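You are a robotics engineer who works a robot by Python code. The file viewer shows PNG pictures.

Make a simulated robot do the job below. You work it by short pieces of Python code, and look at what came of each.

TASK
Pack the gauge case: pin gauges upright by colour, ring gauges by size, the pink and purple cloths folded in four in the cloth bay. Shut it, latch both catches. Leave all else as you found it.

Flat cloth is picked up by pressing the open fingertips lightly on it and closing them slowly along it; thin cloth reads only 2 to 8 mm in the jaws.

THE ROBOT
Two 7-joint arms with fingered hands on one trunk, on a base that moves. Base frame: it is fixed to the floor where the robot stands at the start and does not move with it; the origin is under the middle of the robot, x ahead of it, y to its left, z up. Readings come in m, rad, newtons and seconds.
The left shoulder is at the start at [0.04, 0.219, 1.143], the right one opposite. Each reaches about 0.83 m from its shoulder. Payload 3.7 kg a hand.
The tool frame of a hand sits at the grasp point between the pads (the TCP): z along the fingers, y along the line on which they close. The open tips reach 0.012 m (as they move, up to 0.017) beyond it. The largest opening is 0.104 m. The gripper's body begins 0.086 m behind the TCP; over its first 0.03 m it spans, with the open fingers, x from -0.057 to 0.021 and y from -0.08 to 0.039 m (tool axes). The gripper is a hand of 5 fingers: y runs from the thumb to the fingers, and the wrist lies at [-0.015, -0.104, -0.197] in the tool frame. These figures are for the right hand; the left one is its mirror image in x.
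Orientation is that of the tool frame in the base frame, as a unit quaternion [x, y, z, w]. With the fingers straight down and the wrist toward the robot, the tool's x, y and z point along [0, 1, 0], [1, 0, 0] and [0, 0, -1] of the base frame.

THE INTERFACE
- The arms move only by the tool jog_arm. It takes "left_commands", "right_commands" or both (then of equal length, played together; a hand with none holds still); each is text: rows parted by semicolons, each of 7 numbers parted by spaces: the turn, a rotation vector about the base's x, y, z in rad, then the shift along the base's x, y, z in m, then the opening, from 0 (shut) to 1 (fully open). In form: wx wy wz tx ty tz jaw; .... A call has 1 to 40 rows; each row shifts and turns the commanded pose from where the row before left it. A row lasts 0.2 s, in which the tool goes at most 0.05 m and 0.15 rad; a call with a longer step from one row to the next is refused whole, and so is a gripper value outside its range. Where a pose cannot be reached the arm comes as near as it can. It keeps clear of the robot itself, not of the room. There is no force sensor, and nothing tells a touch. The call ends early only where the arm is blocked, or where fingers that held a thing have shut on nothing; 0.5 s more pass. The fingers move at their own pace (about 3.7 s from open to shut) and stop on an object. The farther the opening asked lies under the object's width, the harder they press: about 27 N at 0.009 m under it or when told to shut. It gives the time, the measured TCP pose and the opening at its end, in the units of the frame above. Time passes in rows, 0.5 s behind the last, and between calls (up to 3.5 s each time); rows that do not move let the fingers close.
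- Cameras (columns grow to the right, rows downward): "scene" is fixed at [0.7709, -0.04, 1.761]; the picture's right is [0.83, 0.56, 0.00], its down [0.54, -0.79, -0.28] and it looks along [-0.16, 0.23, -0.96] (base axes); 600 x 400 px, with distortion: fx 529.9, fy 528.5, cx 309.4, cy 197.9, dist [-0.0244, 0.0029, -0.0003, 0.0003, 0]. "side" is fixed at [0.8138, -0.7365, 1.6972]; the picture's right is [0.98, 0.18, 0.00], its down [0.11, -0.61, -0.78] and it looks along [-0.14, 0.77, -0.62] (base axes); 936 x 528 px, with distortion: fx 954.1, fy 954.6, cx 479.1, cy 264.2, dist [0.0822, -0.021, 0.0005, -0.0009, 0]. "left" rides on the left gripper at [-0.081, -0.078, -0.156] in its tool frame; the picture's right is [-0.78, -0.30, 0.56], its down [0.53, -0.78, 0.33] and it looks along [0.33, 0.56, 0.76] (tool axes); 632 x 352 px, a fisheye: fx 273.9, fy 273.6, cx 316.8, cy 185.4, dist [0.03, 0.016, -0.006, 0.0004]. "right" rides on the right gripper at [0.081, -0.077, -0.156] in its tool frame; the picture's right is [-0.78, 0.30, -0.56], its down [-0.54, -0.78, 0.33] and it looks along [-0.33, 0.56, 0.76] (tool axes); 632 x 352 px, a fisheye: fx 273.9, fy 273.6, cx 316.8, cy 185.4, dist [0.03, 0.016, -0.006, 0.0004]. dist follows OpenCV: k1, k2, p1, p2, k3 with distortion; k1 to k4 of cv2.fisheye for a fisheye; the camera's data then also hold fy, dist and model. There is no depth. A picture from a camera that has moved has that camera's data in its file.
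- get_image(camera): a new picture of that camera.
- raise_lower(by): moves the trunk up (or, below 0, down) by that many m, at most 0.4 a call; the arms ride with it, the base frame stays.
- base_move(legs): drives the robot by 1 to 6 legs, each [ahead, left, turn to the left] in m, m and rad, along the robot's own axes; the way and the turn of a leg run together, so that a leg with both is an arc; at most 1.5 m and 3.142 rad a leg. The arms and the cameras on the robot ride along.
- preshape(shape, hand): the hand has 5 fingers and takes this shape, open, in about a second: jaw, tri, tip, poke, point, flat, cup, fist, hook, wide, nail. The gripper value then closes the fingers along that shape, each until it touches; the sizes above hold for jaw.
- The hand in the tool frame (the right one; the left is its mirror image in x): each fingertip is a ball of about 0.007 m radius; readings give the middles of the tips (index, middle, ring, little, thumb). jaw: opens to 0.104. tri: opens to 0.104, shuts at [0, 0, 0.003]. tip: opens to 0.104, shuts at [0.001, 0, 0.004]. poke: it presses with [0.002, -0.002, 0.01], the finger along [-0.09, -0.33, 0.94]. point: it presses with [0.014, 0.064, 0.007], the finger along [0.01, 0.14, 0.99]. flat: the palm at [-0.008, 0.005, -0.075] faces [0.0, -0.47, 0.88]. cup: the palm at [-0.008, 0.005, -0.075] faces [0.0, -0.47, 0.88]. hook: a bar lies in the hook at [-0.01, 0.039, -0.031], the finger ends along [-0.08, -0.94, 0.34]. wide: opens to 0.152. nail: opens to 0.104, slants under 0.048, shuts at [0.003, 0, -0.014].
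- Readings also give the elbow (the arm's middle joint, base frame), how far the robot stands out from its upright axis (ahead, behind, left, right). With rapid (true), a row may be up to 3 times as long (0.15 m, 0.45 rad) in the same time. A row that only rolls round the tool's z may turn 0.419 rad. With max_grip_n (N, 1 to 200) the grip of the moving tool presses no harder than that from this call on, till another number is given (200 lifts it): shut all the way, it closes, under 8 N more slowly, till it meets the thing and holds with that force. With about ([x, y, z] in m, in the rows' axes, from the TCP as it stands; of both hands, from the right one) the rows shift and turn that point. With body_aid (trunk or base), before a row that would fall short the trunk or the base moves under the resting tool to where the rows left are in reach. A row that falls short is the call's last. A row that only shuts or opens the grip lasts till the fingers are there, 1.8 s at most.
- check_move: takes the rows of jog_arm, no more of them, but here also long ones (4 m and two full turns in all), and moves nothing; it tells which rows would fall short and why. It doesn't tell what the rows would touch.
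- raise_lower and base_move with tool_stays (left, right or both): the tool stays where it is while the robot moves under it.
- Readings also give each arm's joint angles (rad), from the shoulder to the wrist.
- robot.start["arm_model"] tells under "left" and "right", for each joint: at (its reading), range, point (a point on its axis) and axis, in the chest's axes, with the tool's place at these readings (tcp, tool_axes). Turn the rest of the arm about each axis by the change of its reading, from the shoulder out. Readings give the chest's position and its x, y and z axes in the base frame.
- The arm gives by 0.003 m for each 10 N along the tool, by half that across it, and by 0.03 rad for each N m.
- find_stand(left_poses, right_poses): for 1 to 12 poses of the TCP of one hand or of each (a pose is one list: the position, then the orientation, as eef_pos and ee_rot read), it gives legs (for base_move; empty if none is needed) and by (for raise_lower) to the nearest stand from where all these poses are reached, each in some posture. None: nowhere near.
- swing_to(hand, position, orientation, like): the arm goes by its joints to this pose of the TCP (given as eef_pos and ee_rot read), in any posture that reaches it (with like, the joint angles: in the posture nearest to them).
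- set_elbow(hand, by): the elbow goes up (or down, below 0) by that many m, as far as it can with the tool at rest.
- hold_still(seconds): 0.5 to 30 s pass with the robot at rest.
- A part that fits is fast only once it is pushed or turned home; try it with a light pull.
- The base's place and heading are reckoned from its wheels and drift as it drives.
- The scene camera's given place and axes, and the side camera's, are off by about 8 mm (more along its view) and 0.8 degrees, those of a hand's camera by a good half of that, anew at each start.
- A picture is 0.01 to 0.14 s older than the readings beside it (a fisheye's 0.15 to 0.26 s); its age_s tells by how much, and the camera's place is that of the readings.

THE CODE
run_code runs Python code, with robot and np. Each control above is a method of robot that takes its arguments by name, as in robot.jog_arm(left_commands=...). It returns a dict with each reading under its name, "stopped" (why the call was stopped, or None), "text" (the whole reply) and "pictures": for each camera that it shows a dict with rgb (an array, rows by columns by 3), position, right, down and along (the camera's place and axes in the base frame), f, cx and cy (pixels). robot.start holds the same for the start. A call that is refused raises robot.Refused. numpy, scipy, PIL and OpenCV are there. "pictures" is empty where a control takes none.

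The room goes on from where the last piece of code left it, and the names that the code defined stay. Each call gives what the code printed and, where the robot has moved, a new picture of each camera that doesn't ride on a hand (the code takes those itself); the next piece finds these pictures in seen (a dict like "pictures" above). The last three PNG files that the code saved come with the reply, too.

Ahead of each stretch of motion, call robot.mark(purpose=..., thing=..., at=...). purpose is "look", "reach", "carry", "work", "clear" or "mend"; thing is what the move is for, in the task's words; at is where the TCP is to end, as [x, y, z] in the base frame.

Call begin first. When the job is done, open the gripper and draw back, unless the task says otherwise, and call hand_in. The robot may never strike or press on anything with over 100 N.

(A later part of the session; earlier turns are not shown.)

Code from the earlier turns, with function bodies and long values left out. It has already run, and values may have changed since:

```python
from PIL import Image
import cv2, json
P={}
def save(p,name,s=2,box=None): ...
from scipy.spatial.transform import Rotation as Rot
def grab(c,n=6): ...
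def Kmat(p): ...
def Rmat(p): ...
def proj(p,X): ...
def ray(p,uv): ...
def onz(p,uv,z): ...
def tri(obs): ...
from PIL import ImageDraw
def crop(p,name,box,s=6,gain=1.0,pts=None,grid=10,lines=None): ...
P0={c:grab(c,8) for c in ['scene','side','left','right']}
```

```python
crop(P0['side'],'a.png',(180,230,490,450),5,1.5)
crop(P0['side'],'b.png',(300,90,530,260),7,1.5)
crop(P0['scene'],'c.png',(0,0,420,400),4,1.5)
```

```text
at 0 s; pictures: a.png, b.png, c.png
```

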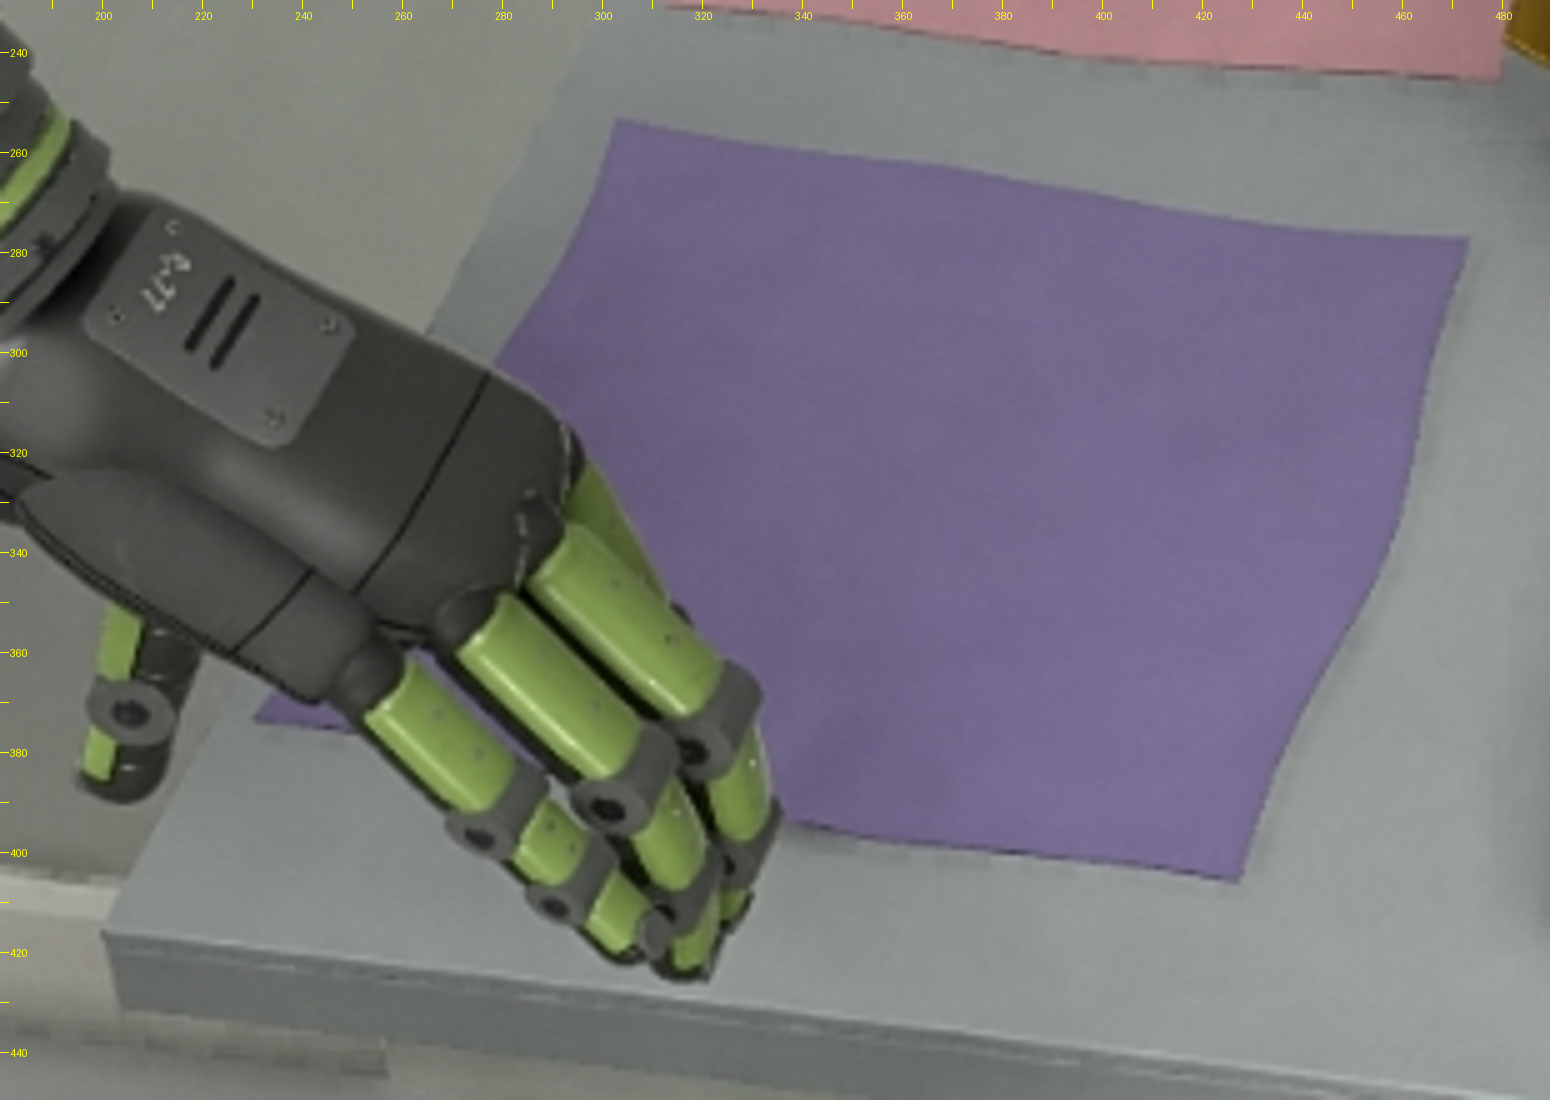

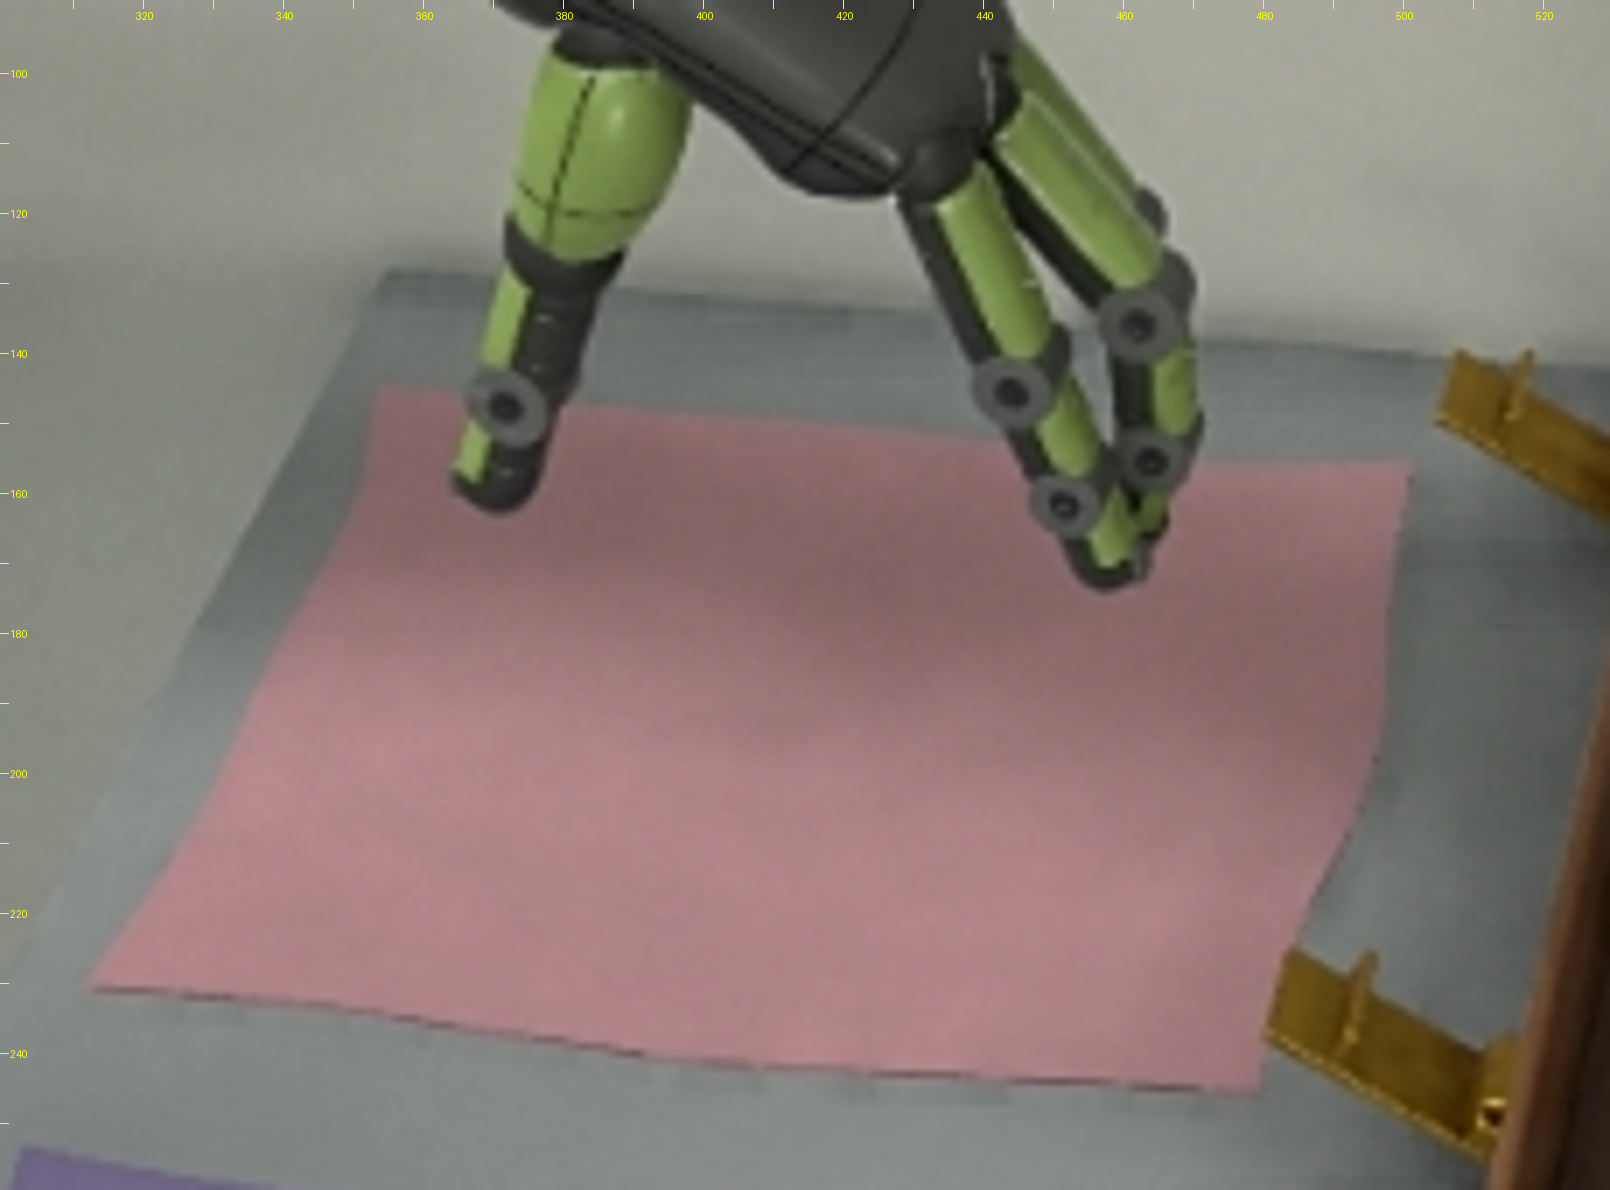

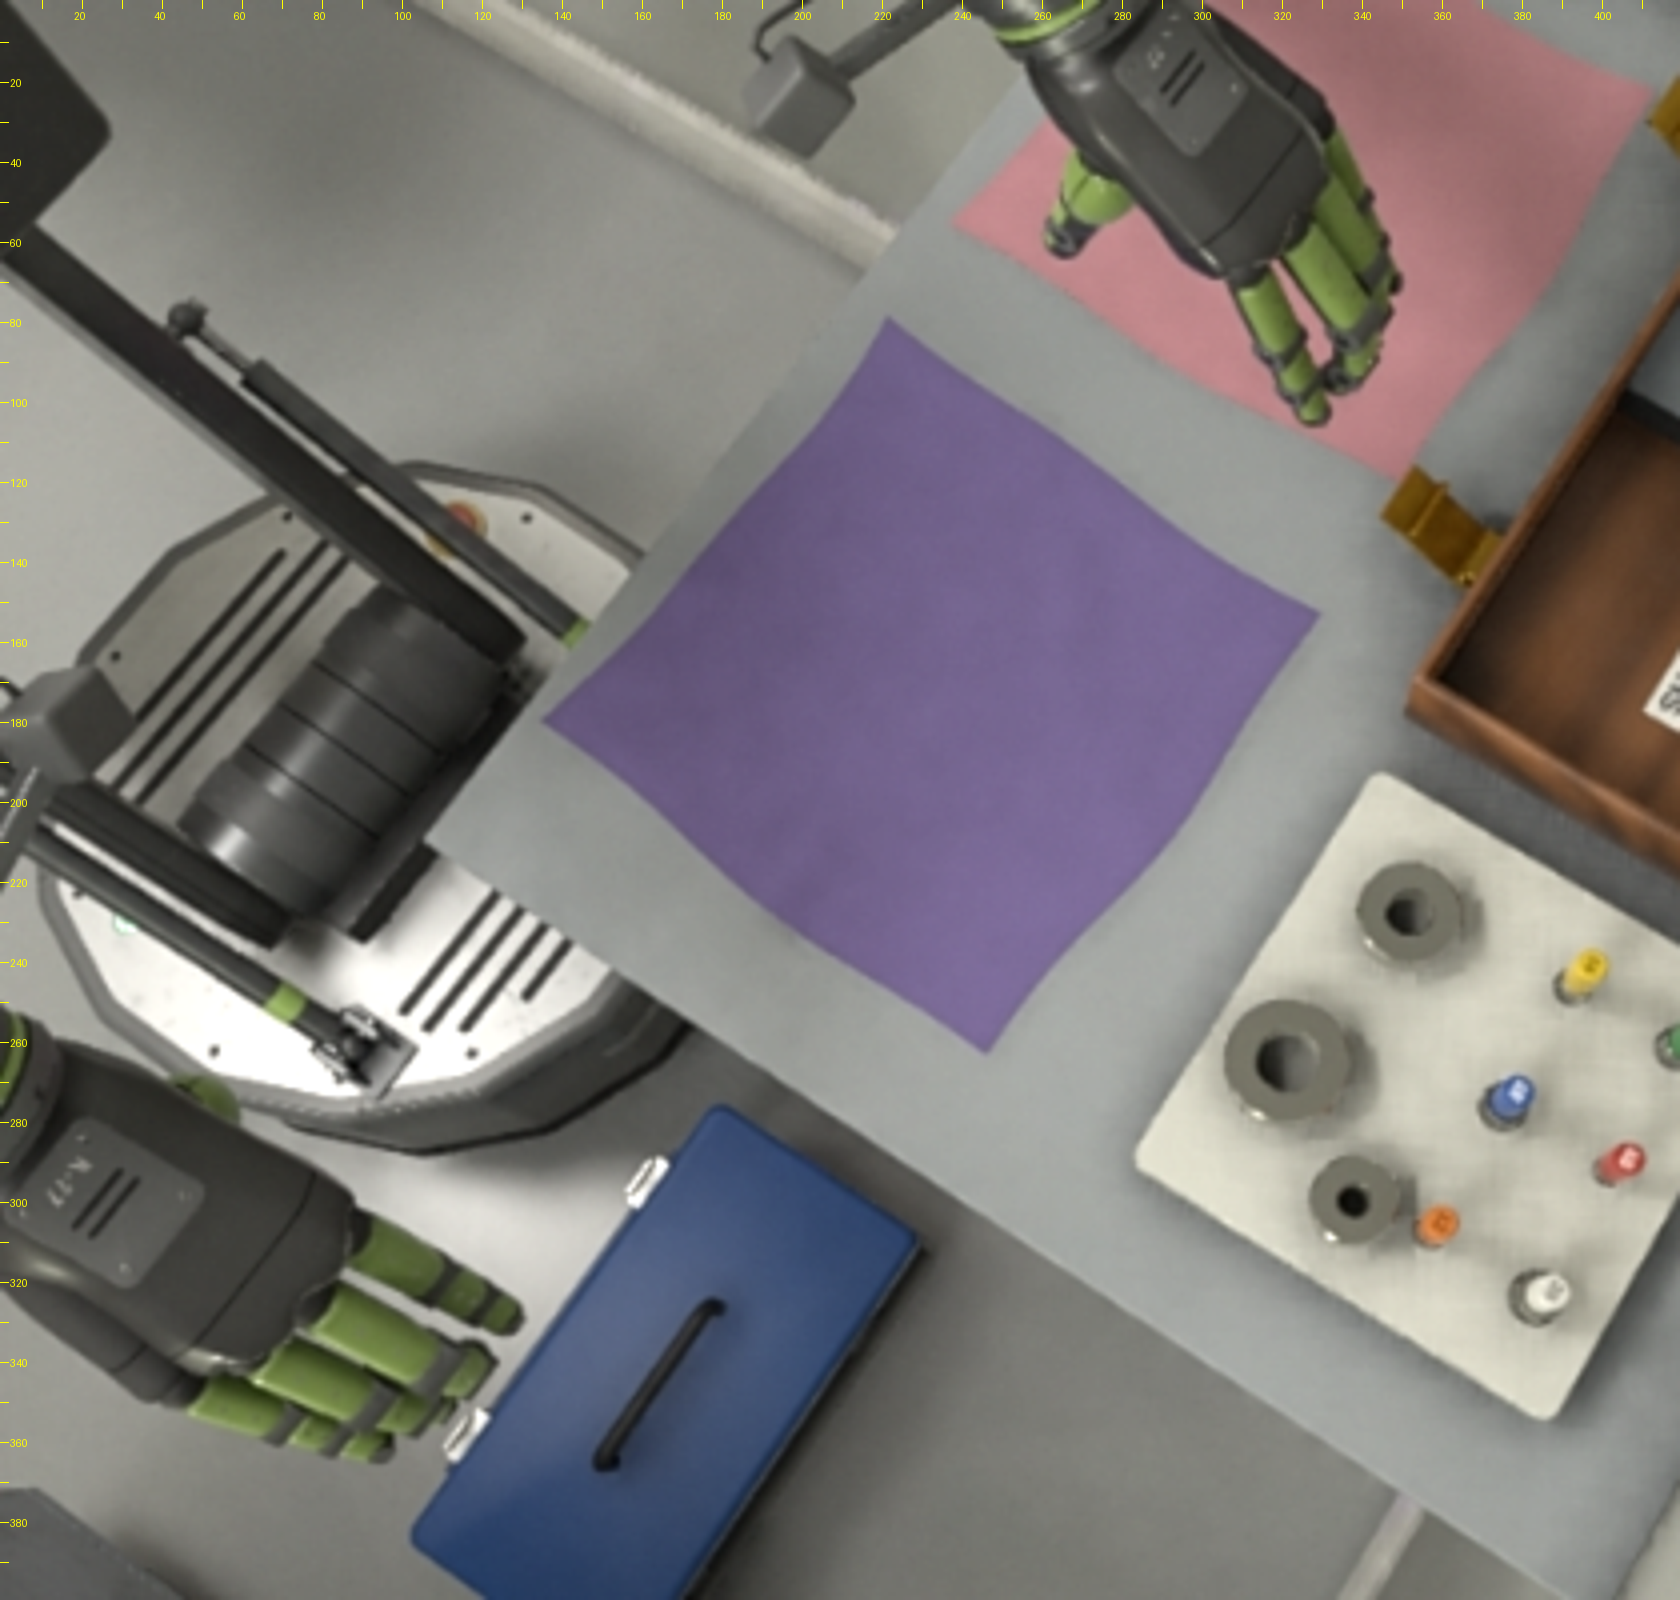

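```python
def cp(box0,s,x,y): return np.array([box0[0]+x/s-0.5,box0[1]+y/s-0.5])
S0=robot.start
def tool(r,h):
    return np.array(r[h+'_eef_pos']),Rot.from_quat(r[h+'_ee_rot']).as_matrix()
def tips(r,h):
    p,R=tool(r,h); return p+np.array(r[h+'_fingertips'])@R.T
crop(P0['left'],'a.png',(190,110,420,352),6,1.5,pts=proj(P0['left'],tips(S0,'left')))
crop(P0['right'],'b.png',(20,110,420,352),4,2.2,pts=proj(P0['right'],tips(S0,'right')))
crop(P0['left'],'c.png',(300,60,632,352),5,1.3)
for c in ['scene','side']:
    for h in ['left','right']: print(c,h,proj(P0[c],tips(S0,h)).round(1).tolist())
```

```text
scene left [[334.1, 98.8], [340.5, 91.0], [347.7, 82.1], [351.8, 67.5], [274.0, 58.1]]
scene right [[134.4, 319.5], [127.1, 330.9], [118.5, 341.3], [104.2, 350.3], [64.3, 273.6]]
side left [[452.9, 165.8], [456.0, 159.3], [459.9, 150.2], [459.1, 131.8], [367.2, 153.9]]
side right [[322.9, 388.8], [318.4, 402.7], [312.8, 412.8], [302.8, 409.9], [201.5, 376.3]]
at 0 s; pictures: a.png, b.png, c.png
```

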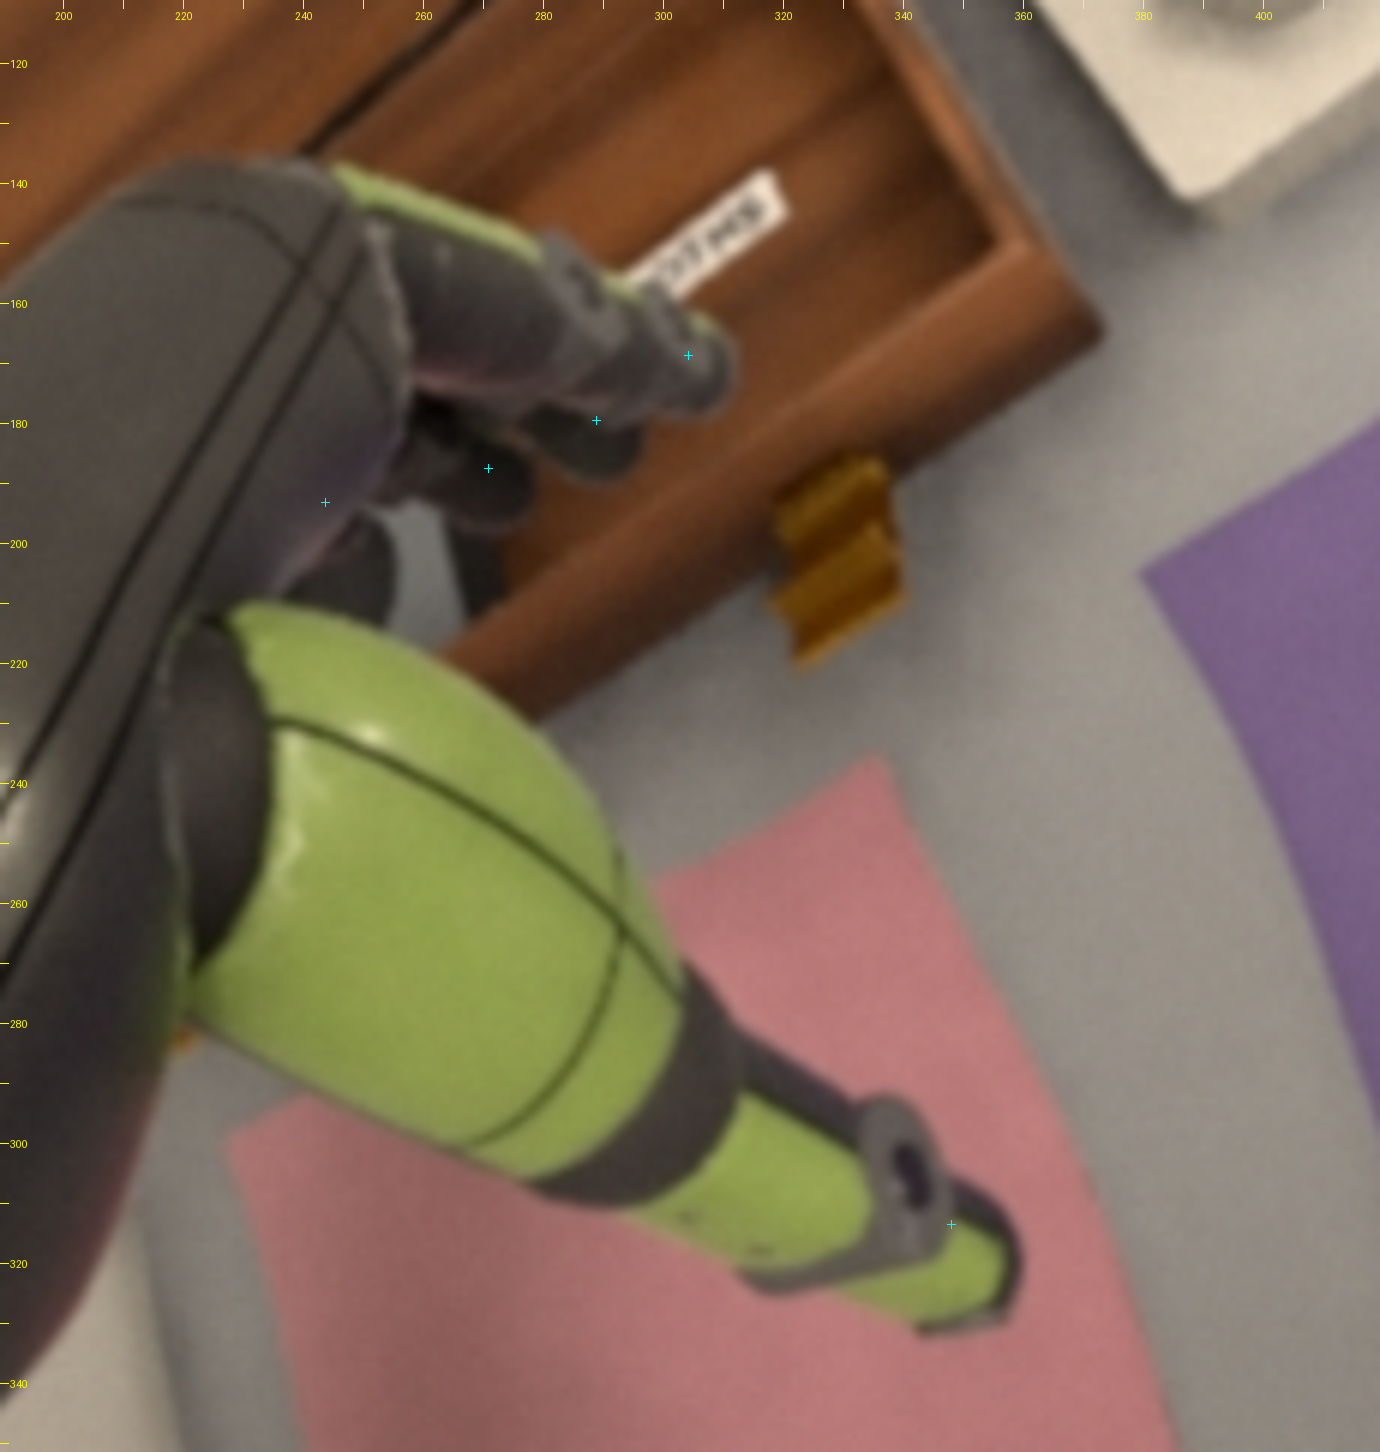

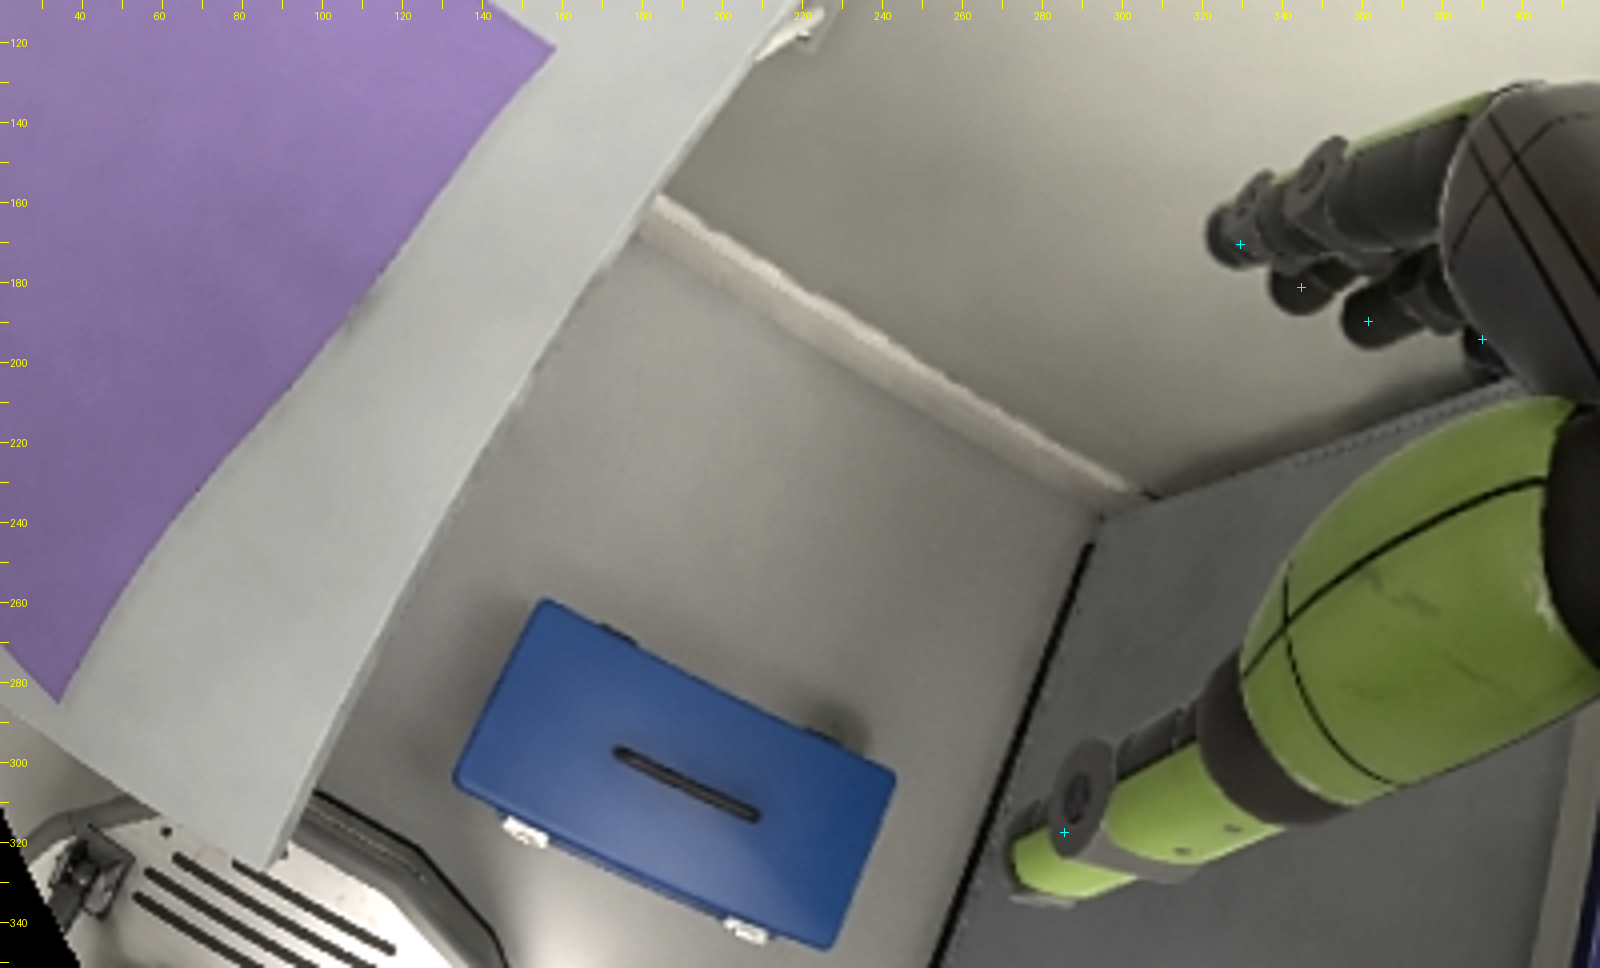

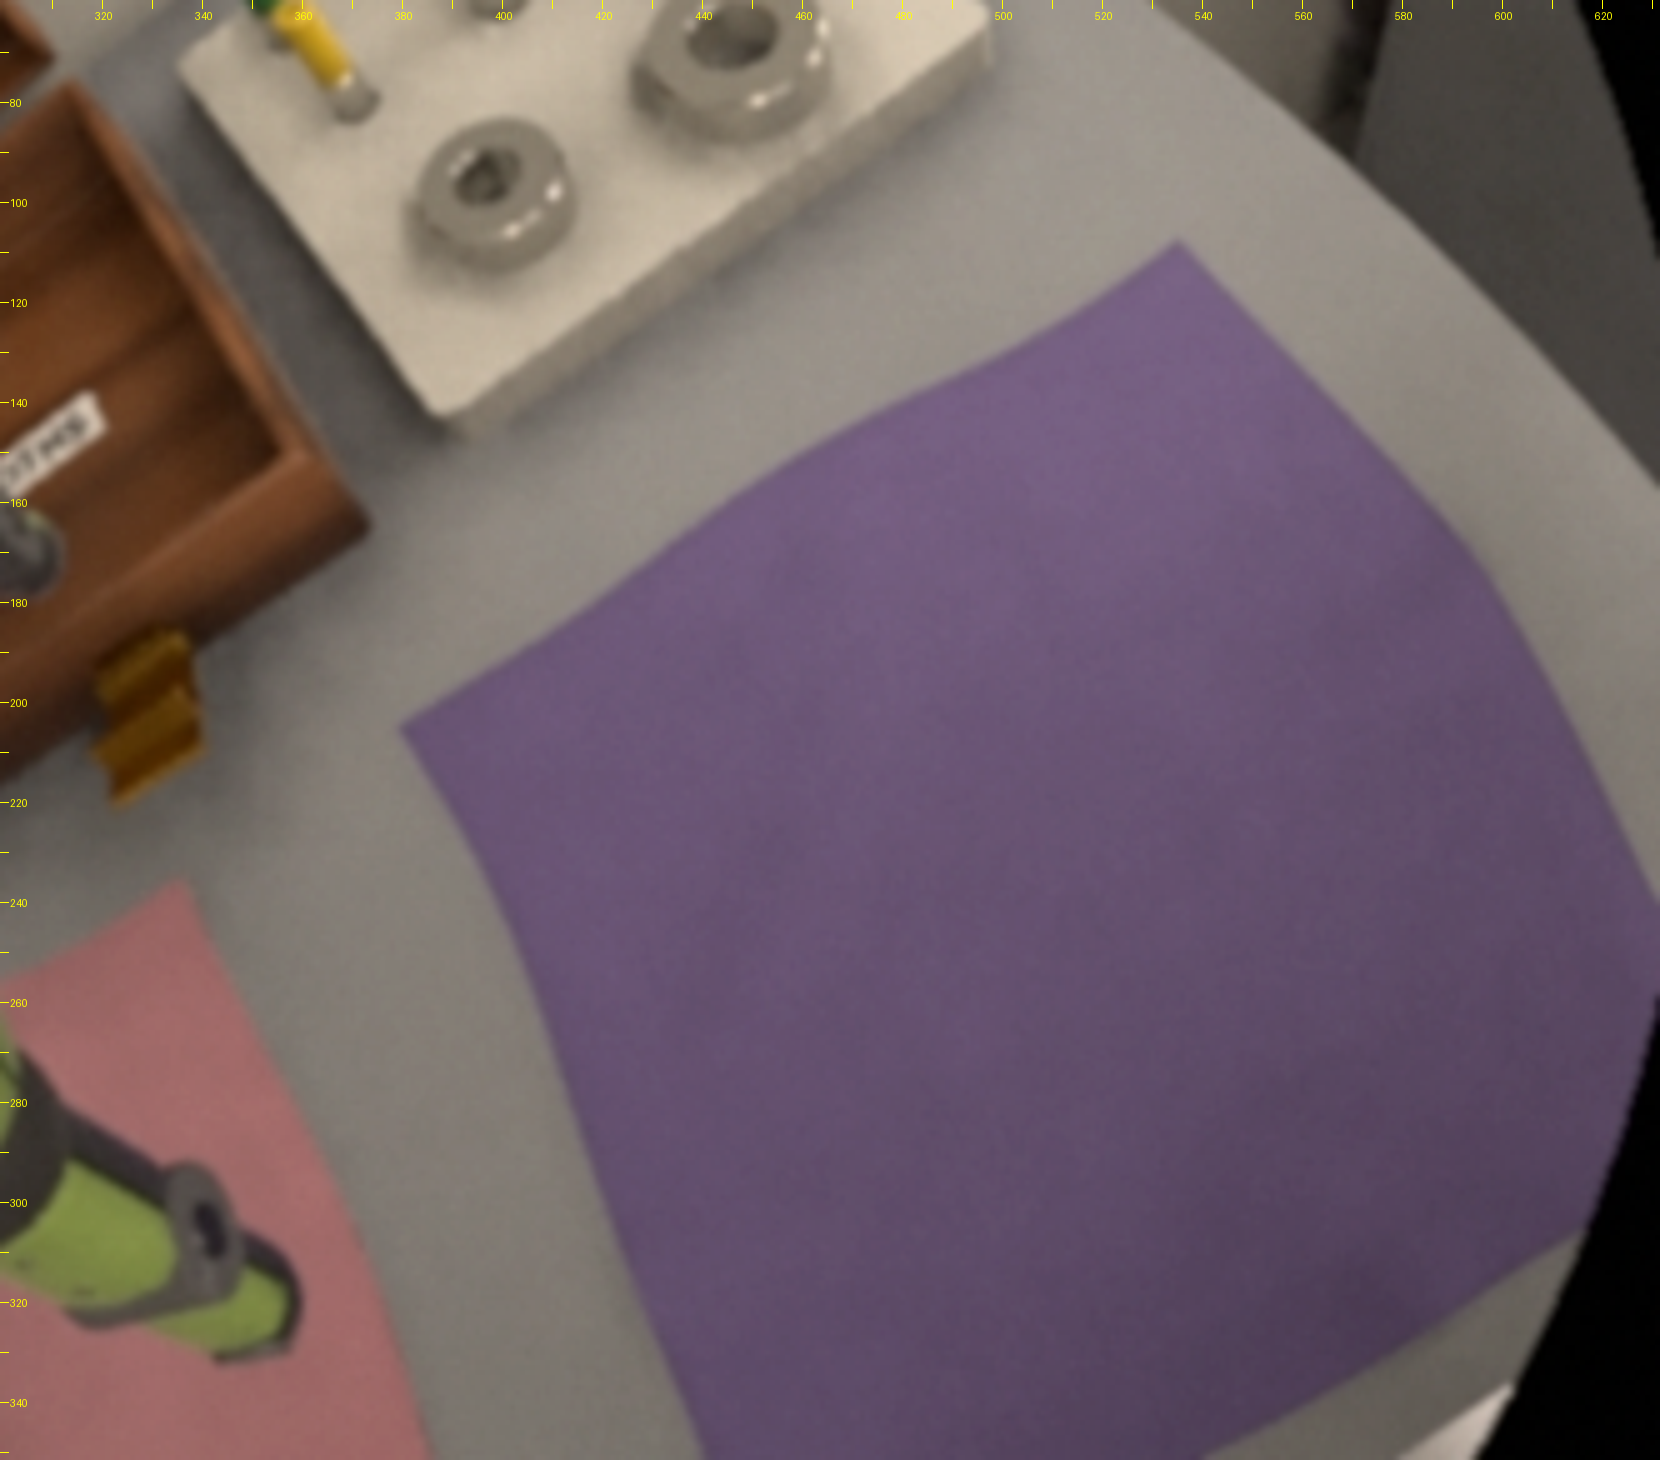

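```python
from scipy.optimize import least_squares
VIEWS={}  # name -> dict(p, cam, hand pose)
def addview(name,p,r=None):
    v=dict(p=p,cam=p['name'],pose=None)
    if p['name'] in('left','right'): v['pose']=tool(r,p['name']); v['r']=r
    VIEWS[name]=v
for c in P0: addview(c+'0',P0[c],S0)
OBS=[] # (view, point, uv, sigma)
def ob(view,box,s,d,sig=0.5):
    for k,(x,y) in d.items(): OBS.append((view,k,cp(box,s,x,y),sig))
ob('scene0',(275,185),8,dict(yel=(985,450),gre=(1204,580),blu=(838,703),red=(1058,838),ora=(684,964),whi=(908,1101),rM=(617,342),rL=(375,645),rS=(507,921)),0.4)
ob('side0',(480,280),7,dict(yel=(867,113),gre=(1152,140),blu=(851,335),red=(1146,364),ora=(834,575),whi=(1140,605),rM=(438,249),rL=(331,547),rS=(621,719)),0.4)
ob('left0',(320,0),8,dict(yel=(310,497),gre=(206,392),blu=(557,311),red=(433,218),ora=(802,141),whi=(657,55),rM=(620,762),rL=(1012,537),rS=(975,300)),0.6)
ob('right0',(30,0),6,dict(ora=(1170,63),rM=(667,65),rL=(876,231),rS=(1093,204),puFL=(98,203),puFR=(774,733)),0.5)
ob('scene0',(330,0),5,dict(h10=(954,310),h12=(917,373),h14=(880,437),h16=(842,501),h18=(803,566),h20=(764,633),pS=(721,209),pM=(649,324),pL=(562,461),lab1=(404,887),lab2=(449,914),lab3=(545,762),lab4=(499,735)),0.3)
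ob('side0',(470,0),4,dict(h10=(660,588),h12=(656,628),h14=(653,670),h16=(650,713),h18=(646,758),h20=(643,804),pS=(425,582),pM=(412,658),pL=(397,753),lab3=(509,962),lab4=(459,958)),0.3)
ob('side0',(180,230),5,dict(puNL=(616,118),puFL=(1468,238),puFR=(1240,882),puNR=(251,721),tNR=(101,931)),0.5)
ob('side0',(300,90),7,dict(piNL=(375,385),piFL=(1413,462),piFR=(1257,1092),piNR=(88,989)),0.5)
ob('scene0',(0,0),4,dict(puNL=(887,316),puFL=(1322,614),puFR=(987,1053),puNR=(541,720),tNR=(424,838),piNR=(951,222),piFL=(1655,93)),0.5)
ob('left0',(300,60),5,dict(puFL=(399,727),puFR=(1179,238),piFR=(182,876)),0.6)
ob('left0',(190,110),6,dict(lab2=(769,169),lab1=(790,210)),0.6)
ob('right0',(20,110),4,dict(puNR=(59,704),tNR=(266,868)),0.6)
# fingertip observations: (view, hand, state, finger idx, uv, sigma)
TIPO=[]
def tob(view,r,h,i,uv,sig): TIPO.append((view,tips(r,h)[i],np.array(uv,float),sig,(h,r['time'])))
tob('side0',S0,'left',4,cp((300,90),7,498,480),1); tob('side0',S0,'left',0,cp((300,90),7,1108,556),1)
tob('side0',S0,'right',4,cp((180,230),5,124,764),1);tob('side0',S0,'right',2,cp((180,230),5,684,945),1.5)
tob('scene0',S0,'left',0,cp((0,0),4,1314,409),1); tob('scene0',S0,'left',4,cp((0,0),4,1064,240),1); tob('scene0',S0,'right',0,cp((0,0),4,505,1316),1)
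for i,xy in enumerate([(692,372),(598,436),(492,488)]): tob('left0',S0,'left',i,cp((190,110),6,*xy),0.8)
for i,xy in enumerate([(1236,238),(1300,285),(1371,319)]): tob('right0',S0,'right',i,cp((20,110),4,*xy),0.8)
tob('left0',S0,'left',4,cp((190,110),6,950,1250),2); tob('right0',S0,'right',4,cp((20,110),4,1056,845),2)
GROUPS=[['yel','gre','blu','red','ora','whi'],['rM','rL','rS'],['h10','h12','h14','h16','h18','h20','pS','pM','pL'],['puNL','puFL','puFR','puNR','piNL','piFL','piFR','piNR'],['lab1','lab2','lab3','lab4']]
CAL={c:np.zeros(6) for c in P0}; OFF={}
def corr(p,cal=None,off=None):
    cal=CAL[p['name']] if cal is None else cal
    q=dict(p); R=Rmat(p); R2=Rot.from_rotvec(cal[:3]).as_matrix()@R
    q['right'],q['down'],q['along']=R2; q['position']=np.array(p['position'])+cal[3:]@R+(0 if off is None else off)
    return q
PT={}
def bundle(verbose=True,offsig=0.002):
    names=sorted({o[1] for o in OBS}); cams=list(CAL)
    keys=sorted({(v['cam'],v['r']['time']) for v in VIEWS.values() if v['pose'] is not None}|{t[4] for t in TIPO})
    for n in names:
        if n not in PT:
            o=[(corr(VIEWS[v]['p']),uv) for v,k,uv,s in OBS if k==n]
            PT[n]=tri(o)[0] if len(o)>1 else onz(o[0][0],o[0][1],0.8)
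    x0=np.r_[np.concatenate([CAL[c] for c in cams]),np.concatenate([OFF.get(k,np.zeros(3)) for k in keys]),np.concatenate([PT[n] for n in names])]
    byv={v:[o for o in OBS if o[0]==v] for v in VIEWS}
    def un(x):
        cal={c:x[6*i:6*i+6] for i,c in enumerate(cams)}; j=6*len(cams)
        off={k:x[j+3*i:j+3*i+3] for i,k in enumerate(keys)}; j+=3*len(keys)
        pt={n:x[j+3*i:j+3*i+3] for i,n in enumerate(names)}
        return cal,off,pt
    def f(x,rep=False):
        cal,off,pt=un(x); res=[]
        for v,V in VIEWS.items():
            q=corr(V['p'],cal[V['cam']],off[(V['cam'],V['r']['time'])] if V['pose'] is not None else None)
            if byv[v]:
                e=proj(q,[pt[o[1]] for o in byv[v]])-np.array([o[2] for o in byv[v]])
                res.append((e/np.array([o[3] for o in byv[v]])[:,None]).ravel())
                if rep: print(v,'rms',np.sqrt((e**2).mean()).round(2),[(o[1],ee.round(1).tolist()) for o,ee in zip(byv[v],e) if abs(ee).max()>1.0])
            for t in TIPO:
                if t[0]==v:
                    e=proj(q,t[1]+off[t[4]])[0]-t[2]; res.append(e/t[3])
                    if rep and abs(e).max()>1.5: print('  tip',v,t[4],e.round(1))
        for c in cams:
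            k=1 if c in('scene','side') else 0.55
            res.append(cal[c][:3]/(0.009*k)); res.append(cal[c][3:]/(np.array([.005,.005,.009])*k))
        for k in keys: res.append(off[k]/offsig)
        for g in GROUPS:
            z=np.array([pt[n][2] for n in g if n in pt]); res.append((z-z.mean())/0.0004)
        return np.concatenate(res)
    s=least_squares(f,x0,loss='soft_l1',f_scale=2,x_scale=0.001)
    cal,off,pt=un(s.x); CAL.update(cal); OFF.update(off); PT.update(pt)
    if verbose:
        f(s.x,True)
        for c in cams: print(c,CAL[c])
        for k in keys: print(k,OFF[k])
bundle()
for n in PT: print(n,PT[n])
```

```text
scene0 rms 0.16 []
side0 rms 0.15 []
left0 rms 0.22 []
  tip left0 ('left', 0.0) [ 0.1 -1.6]
right0 rms 0.21 []
scene [ 0.0005 -0.0158 -0.0031 -0.002  -0.0069  0.0097]
side [-0.0072  0.008  -0.006   0.0033  0.0035  0.0086]
left [-0.0035 -0.0003  0.003  -0.0003 -0.0016 -0.001 ]
right [ 0.0056 -0.0054  0.0026 -0.0002 -0.0003  0.0066]
('left', 0.0) [-0.0003  0.0003  0.0004]
('right', 0.0) [ 0.0006 -0.0011  0.0004]
blu [0.7969 0.1367 0.9229]
gre [0.8448 0.1981 0.9228]
h10 [0.8121 0.6299 0.8839]
h12 [0.8125 0.5983 0.884 ]
h14 [0.8132 0.5667 0.884 ]
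h16 [0.8138 0.5355 0.884 ]
h18 [0.8142 0.5041 0.8839]
h20 [0.815  0.4726 0.8839]
lab1 [0.7563 0.3255 0.8618]
lab2 [0.7747 0.3259 0.8617]
lab3 [0.7737 0.3955 0.8617]
lab4 [0.7552 0.3952 0.8616]
ora [0.7987 0.0771 0.9228]
pL [0.7208 0.4916 0.884 ]
pM [0.7194 0.5598 0.884 ]
pS [0.7183 0.6186 0.884 ]
piFL [0.5974 0.6088 0.857 ]
piFR [0.6061 0.3603 0.8569]
piNL [0.3446 0.6031 0.8569]
piNR [0.3545 0.3545 0.8568]
puFL [0.6114 0.2857 0.857 ]
puFR [0.6031 0.0371 0.8569]
puNL [0.3592 0.2978 0.857 ]
puNR [0.3507 0.0488 0.8568]
rL [0.7129 0.1007 0.8931]
rM [0.7206 0.1814 0.8931]
rS [0.7661 0.0684 0.8931]
red [0.8467 0.1382 0.9229]
tNR [ 0.3432 -0.0229  0.8562]
whi [0.8485 0.0788 0.9229]
yel [0.7948 0.1965 0.923 ]
at 0 s; pictures: none, as the robot has not moved
```

```python
C={c:corr(P0[c],off=OFF.get((c,0.0))) for c in P0}
sc,sd=C['scene'],C['side']
A=lambda x,y:cp((330,0),5,x,y); B=lambda x,y:cp((470,0),4,x,y); Tsd=lambda x,y:cp((480,280),7,x,y); Tsc=lambda x,y:cp((275,185),8,x,y)
for n,a,b in [('rim NR',(118,850),(170,1052)),('rim FR',(628,1158),(768,1112)),('rim NL',(648,42),(299,489)),('rim FL',(1116,293),(785,524)),('bot NR',(106,892),(168,1166)),('bot FR',(587,1184),(753,1226)),
 ('lid hinge R in',(650,1160),(787,1102)),('lid hinge R out',(720,1208),(878,1122)),('lid top R in',(966,1047),(958,598)),('lid top R out',(1056,1110),(1057,615)),('lid hinge L in',(1140,298),(802,510)),
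 ('lip R top',(1066,890),(975,488)),('catchR tip R',(76,643),(43,948)),('catchR tip L',(118,582),(58,902)),('catchL tip R',(408,152),(140,598)),('catchL tip L',(447,94),(151,560)),
 ('catchR hook L',(161,605),(104,904)),('catchL hook L',(489,116),(195,561)),('catchR piv',(184,722),(174,996)),('catchL piv',(506,229),(257,637)),('insert NR top',(385,485),(252,805)),('insert FR top',(836,745),(756,849)),('hingeR a',(706,1031),(778,1020)),('hingeR b',(764,935),(780,950))]:
    print(n,*tri([(sc,A(*a)),(sd,B(*b))]))
for n,a,b in [('tray NL',(555,52),(226,118)),('tray FL',(1368,538),(1296,216)),('tray FR',(896,1372),(1298,1010)),('tray NR',(60,846),(80,880))]:
    print(n,*tri([(sc,Tsc(*a)),(sd,Tsd(*b))]))
def zat(p,uv,xy):
    d=ray(p,uv); o=p['position']; t=((np.array(xy)-o[:2])@d[:2])/(d[:2]@d[:2]); return (o+t*d)
# widths
def wid(p,u1,u2,z): return np.linalg.norm(onz(p,u1,z)-onz(p,u2,z))
print('rings',wid(sd,Tsd(317,258),Tsd(560,258),.89),wid(sd,Tsd(181,555),Tsd(480,555),.89),wid(sd,Tsd(512,720),Tsd(728,720),.89))
print('pockets',wid(sd,B(379,582),B(472,582),.884),wid(sd,B(355,658),B(470,658),.884),wid(sd,B(327,753),B(467,753),.884))
print('holes',[wid(sd,B(a,y),B(b,y),.884).round(4) for a,b,y in[(646,674,588),(640,673,628),(635,673,670),(628,673,713),(621,672,758),(615,672,804)]])
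print('handle',wid(sd,Tsd(790,650),Tsd(866,650),.91),'white body',wid(sd,Tsd(1059,780),Tsd(1183,780),.88),'hole',wid(sd,Tsd(1046,815),Tsd(1184,815),.874))
print('handle bottom',zat(sd,Tsd(820,737),PT['ora'][:2]-[0,0.006]),'tray at pin',zat(sd,Tsd(814,785),PT['ora'][:2]))
print('ring bottom',zat(sd,Tsd(320,722),PT['rL'][:2]-[0,0.025]))
crop(P0['side'],'a.png',(540,130,650,215),12,2.5)
crop(P0['side'],'b.png',(470,130,550,270),10,2)
crop(P0['scene'],'c.png',(415,20,530,140),11,3)
```

```text
rim NR [0.6689 0.2646 0.9068] [array([-0., -0.]), array([0.1, 0. ])]
rim FR [0.8659 0.2681 0.9053] [array([-0.2, -0.1]), array([ 0.2, -0. ])]
rim NL [0.6615 0.6533 0.9024] [array([0.1, 0. ]), array([-0.1, -0. ])]
rim FL [0.8584 0.6574 0.9017] [array([0.4, 0.2]), array([-0.5,  0. ])]
bot NR [0.6683 0.2666 0.8557] [array([0., 0.]), array([-0., -0.])]
bot FR [0.8654 0.27   0.8548] [array([0.3, 0.1]), array([-0.4,  0. ])]
lid hinge R in [0.8718 0.2704 0.9085] [array([-0.3, -0.1]), array([ 0.4, -0. ])]
lid hinge R out [0.9005 0.271  0.9036] [array([0.2, 0.1]), array([-0.3,  0. ])]
lid top R in [0.9005 0.2736 1.0996] [array([-0.8, -0.3]), array([ 0.9, -0.1])]
lid top R out [0.9287 0.2729 1.0969] [array([-0.5, -0.2]), array([ 0.6, -0.1])]
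lid hinge L in [0.8648 0.6524 0.9116] [array([0.1, 0. ]), array([-0.1,  0. ])]
lip R top [0.9026 0.322  1.1091] [array([0.5, 0.2]), array([-0.5,  0.1])]
catchR tip R [0.6148 0.3237 0.9003] [array([-0., -0.]), array([0., 0.])]
catchR tip L [0.6148 0.3517 0.9003] [array([0.1, 0.1]), array([-0.2, -0. ])]
catchL tip R [0.6101 0.5618 0.8996] [array([0., 0.]), array([-0., -0.])]
catchL tip L [0.6094 0.5924 0.8991] [array([0.1, 0. ]), array([-0.1, -0. ])]
catchR hook L [0.6317 0.3524 0.9008] [array([-0.1, -0.1]), array([0.2, 0. ])]
catchL hook L [0.6275 0.5918 0.9007] [array([0., 0.]), array([-0., -0.])]
catchR piv [0.6604 0.3267 0.8829] [array([0.2, 0.1]), array([-0.3, -0. ])]
catchL piv [0.6561 0.5639 0.8851] [array([0.5, 0.3]), array([-0.6, -0.1])]
insert NR top [0.6717 0.4459 0.8851] [array([-0., -0.]), array([0.1, 0. ])]
insert FR top [0.8571 0.4483 0.885 ] [array([0.1, 0. ]), array([-0.1,  0. ])]
hingeR a [0.8672 0.3221 0.9025] [array([0.1, 0. ]), array([-0.1,  0. ])]
hingeR b [0.867  0.3632 0.902 ] [array([-0.1, -0.1]), array([ 0.2, -0. ])]
tray NL [0.6735 0.2335 0.8742] [array([0.1, 0.1]), array([-0.2, -0. ])]
tray FL [0.8738 0.2384 0.8752] [array([-0., -0.]), array([ 0., -0.])]
tray FR [0.8793 0.0384 0.8765] [array([0.3, 0.2]), array([-0.5,  0. ])]
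tray NR [0.6811 0.032  0.8766] [array([-0.1, -0.1]), array([0.2, 0. ])]
rings 0.044058024724768365 0.05149008504315879 0.036087543330544404
pockets 0.03770640094647176 0.045291111452530404 0.05322550943565702
holes [np.float64(0.0113), np.float64(0.0131), np.float64(0.0148), np.float64(0.0173), np.float64(0.0192), np.float64(0.0211)]
handle 0.012500093015168303 white body 0.02065179197100811 hole 0.023022830863779188
handle bottom [0.7991 0.0711 0.8918] tray at pin [0.7987 0.0771 0.8745]
ring bottom [0.7147 0.0759 0.8758]
at 0 s; pictures: a.png, b.png, c.png
```

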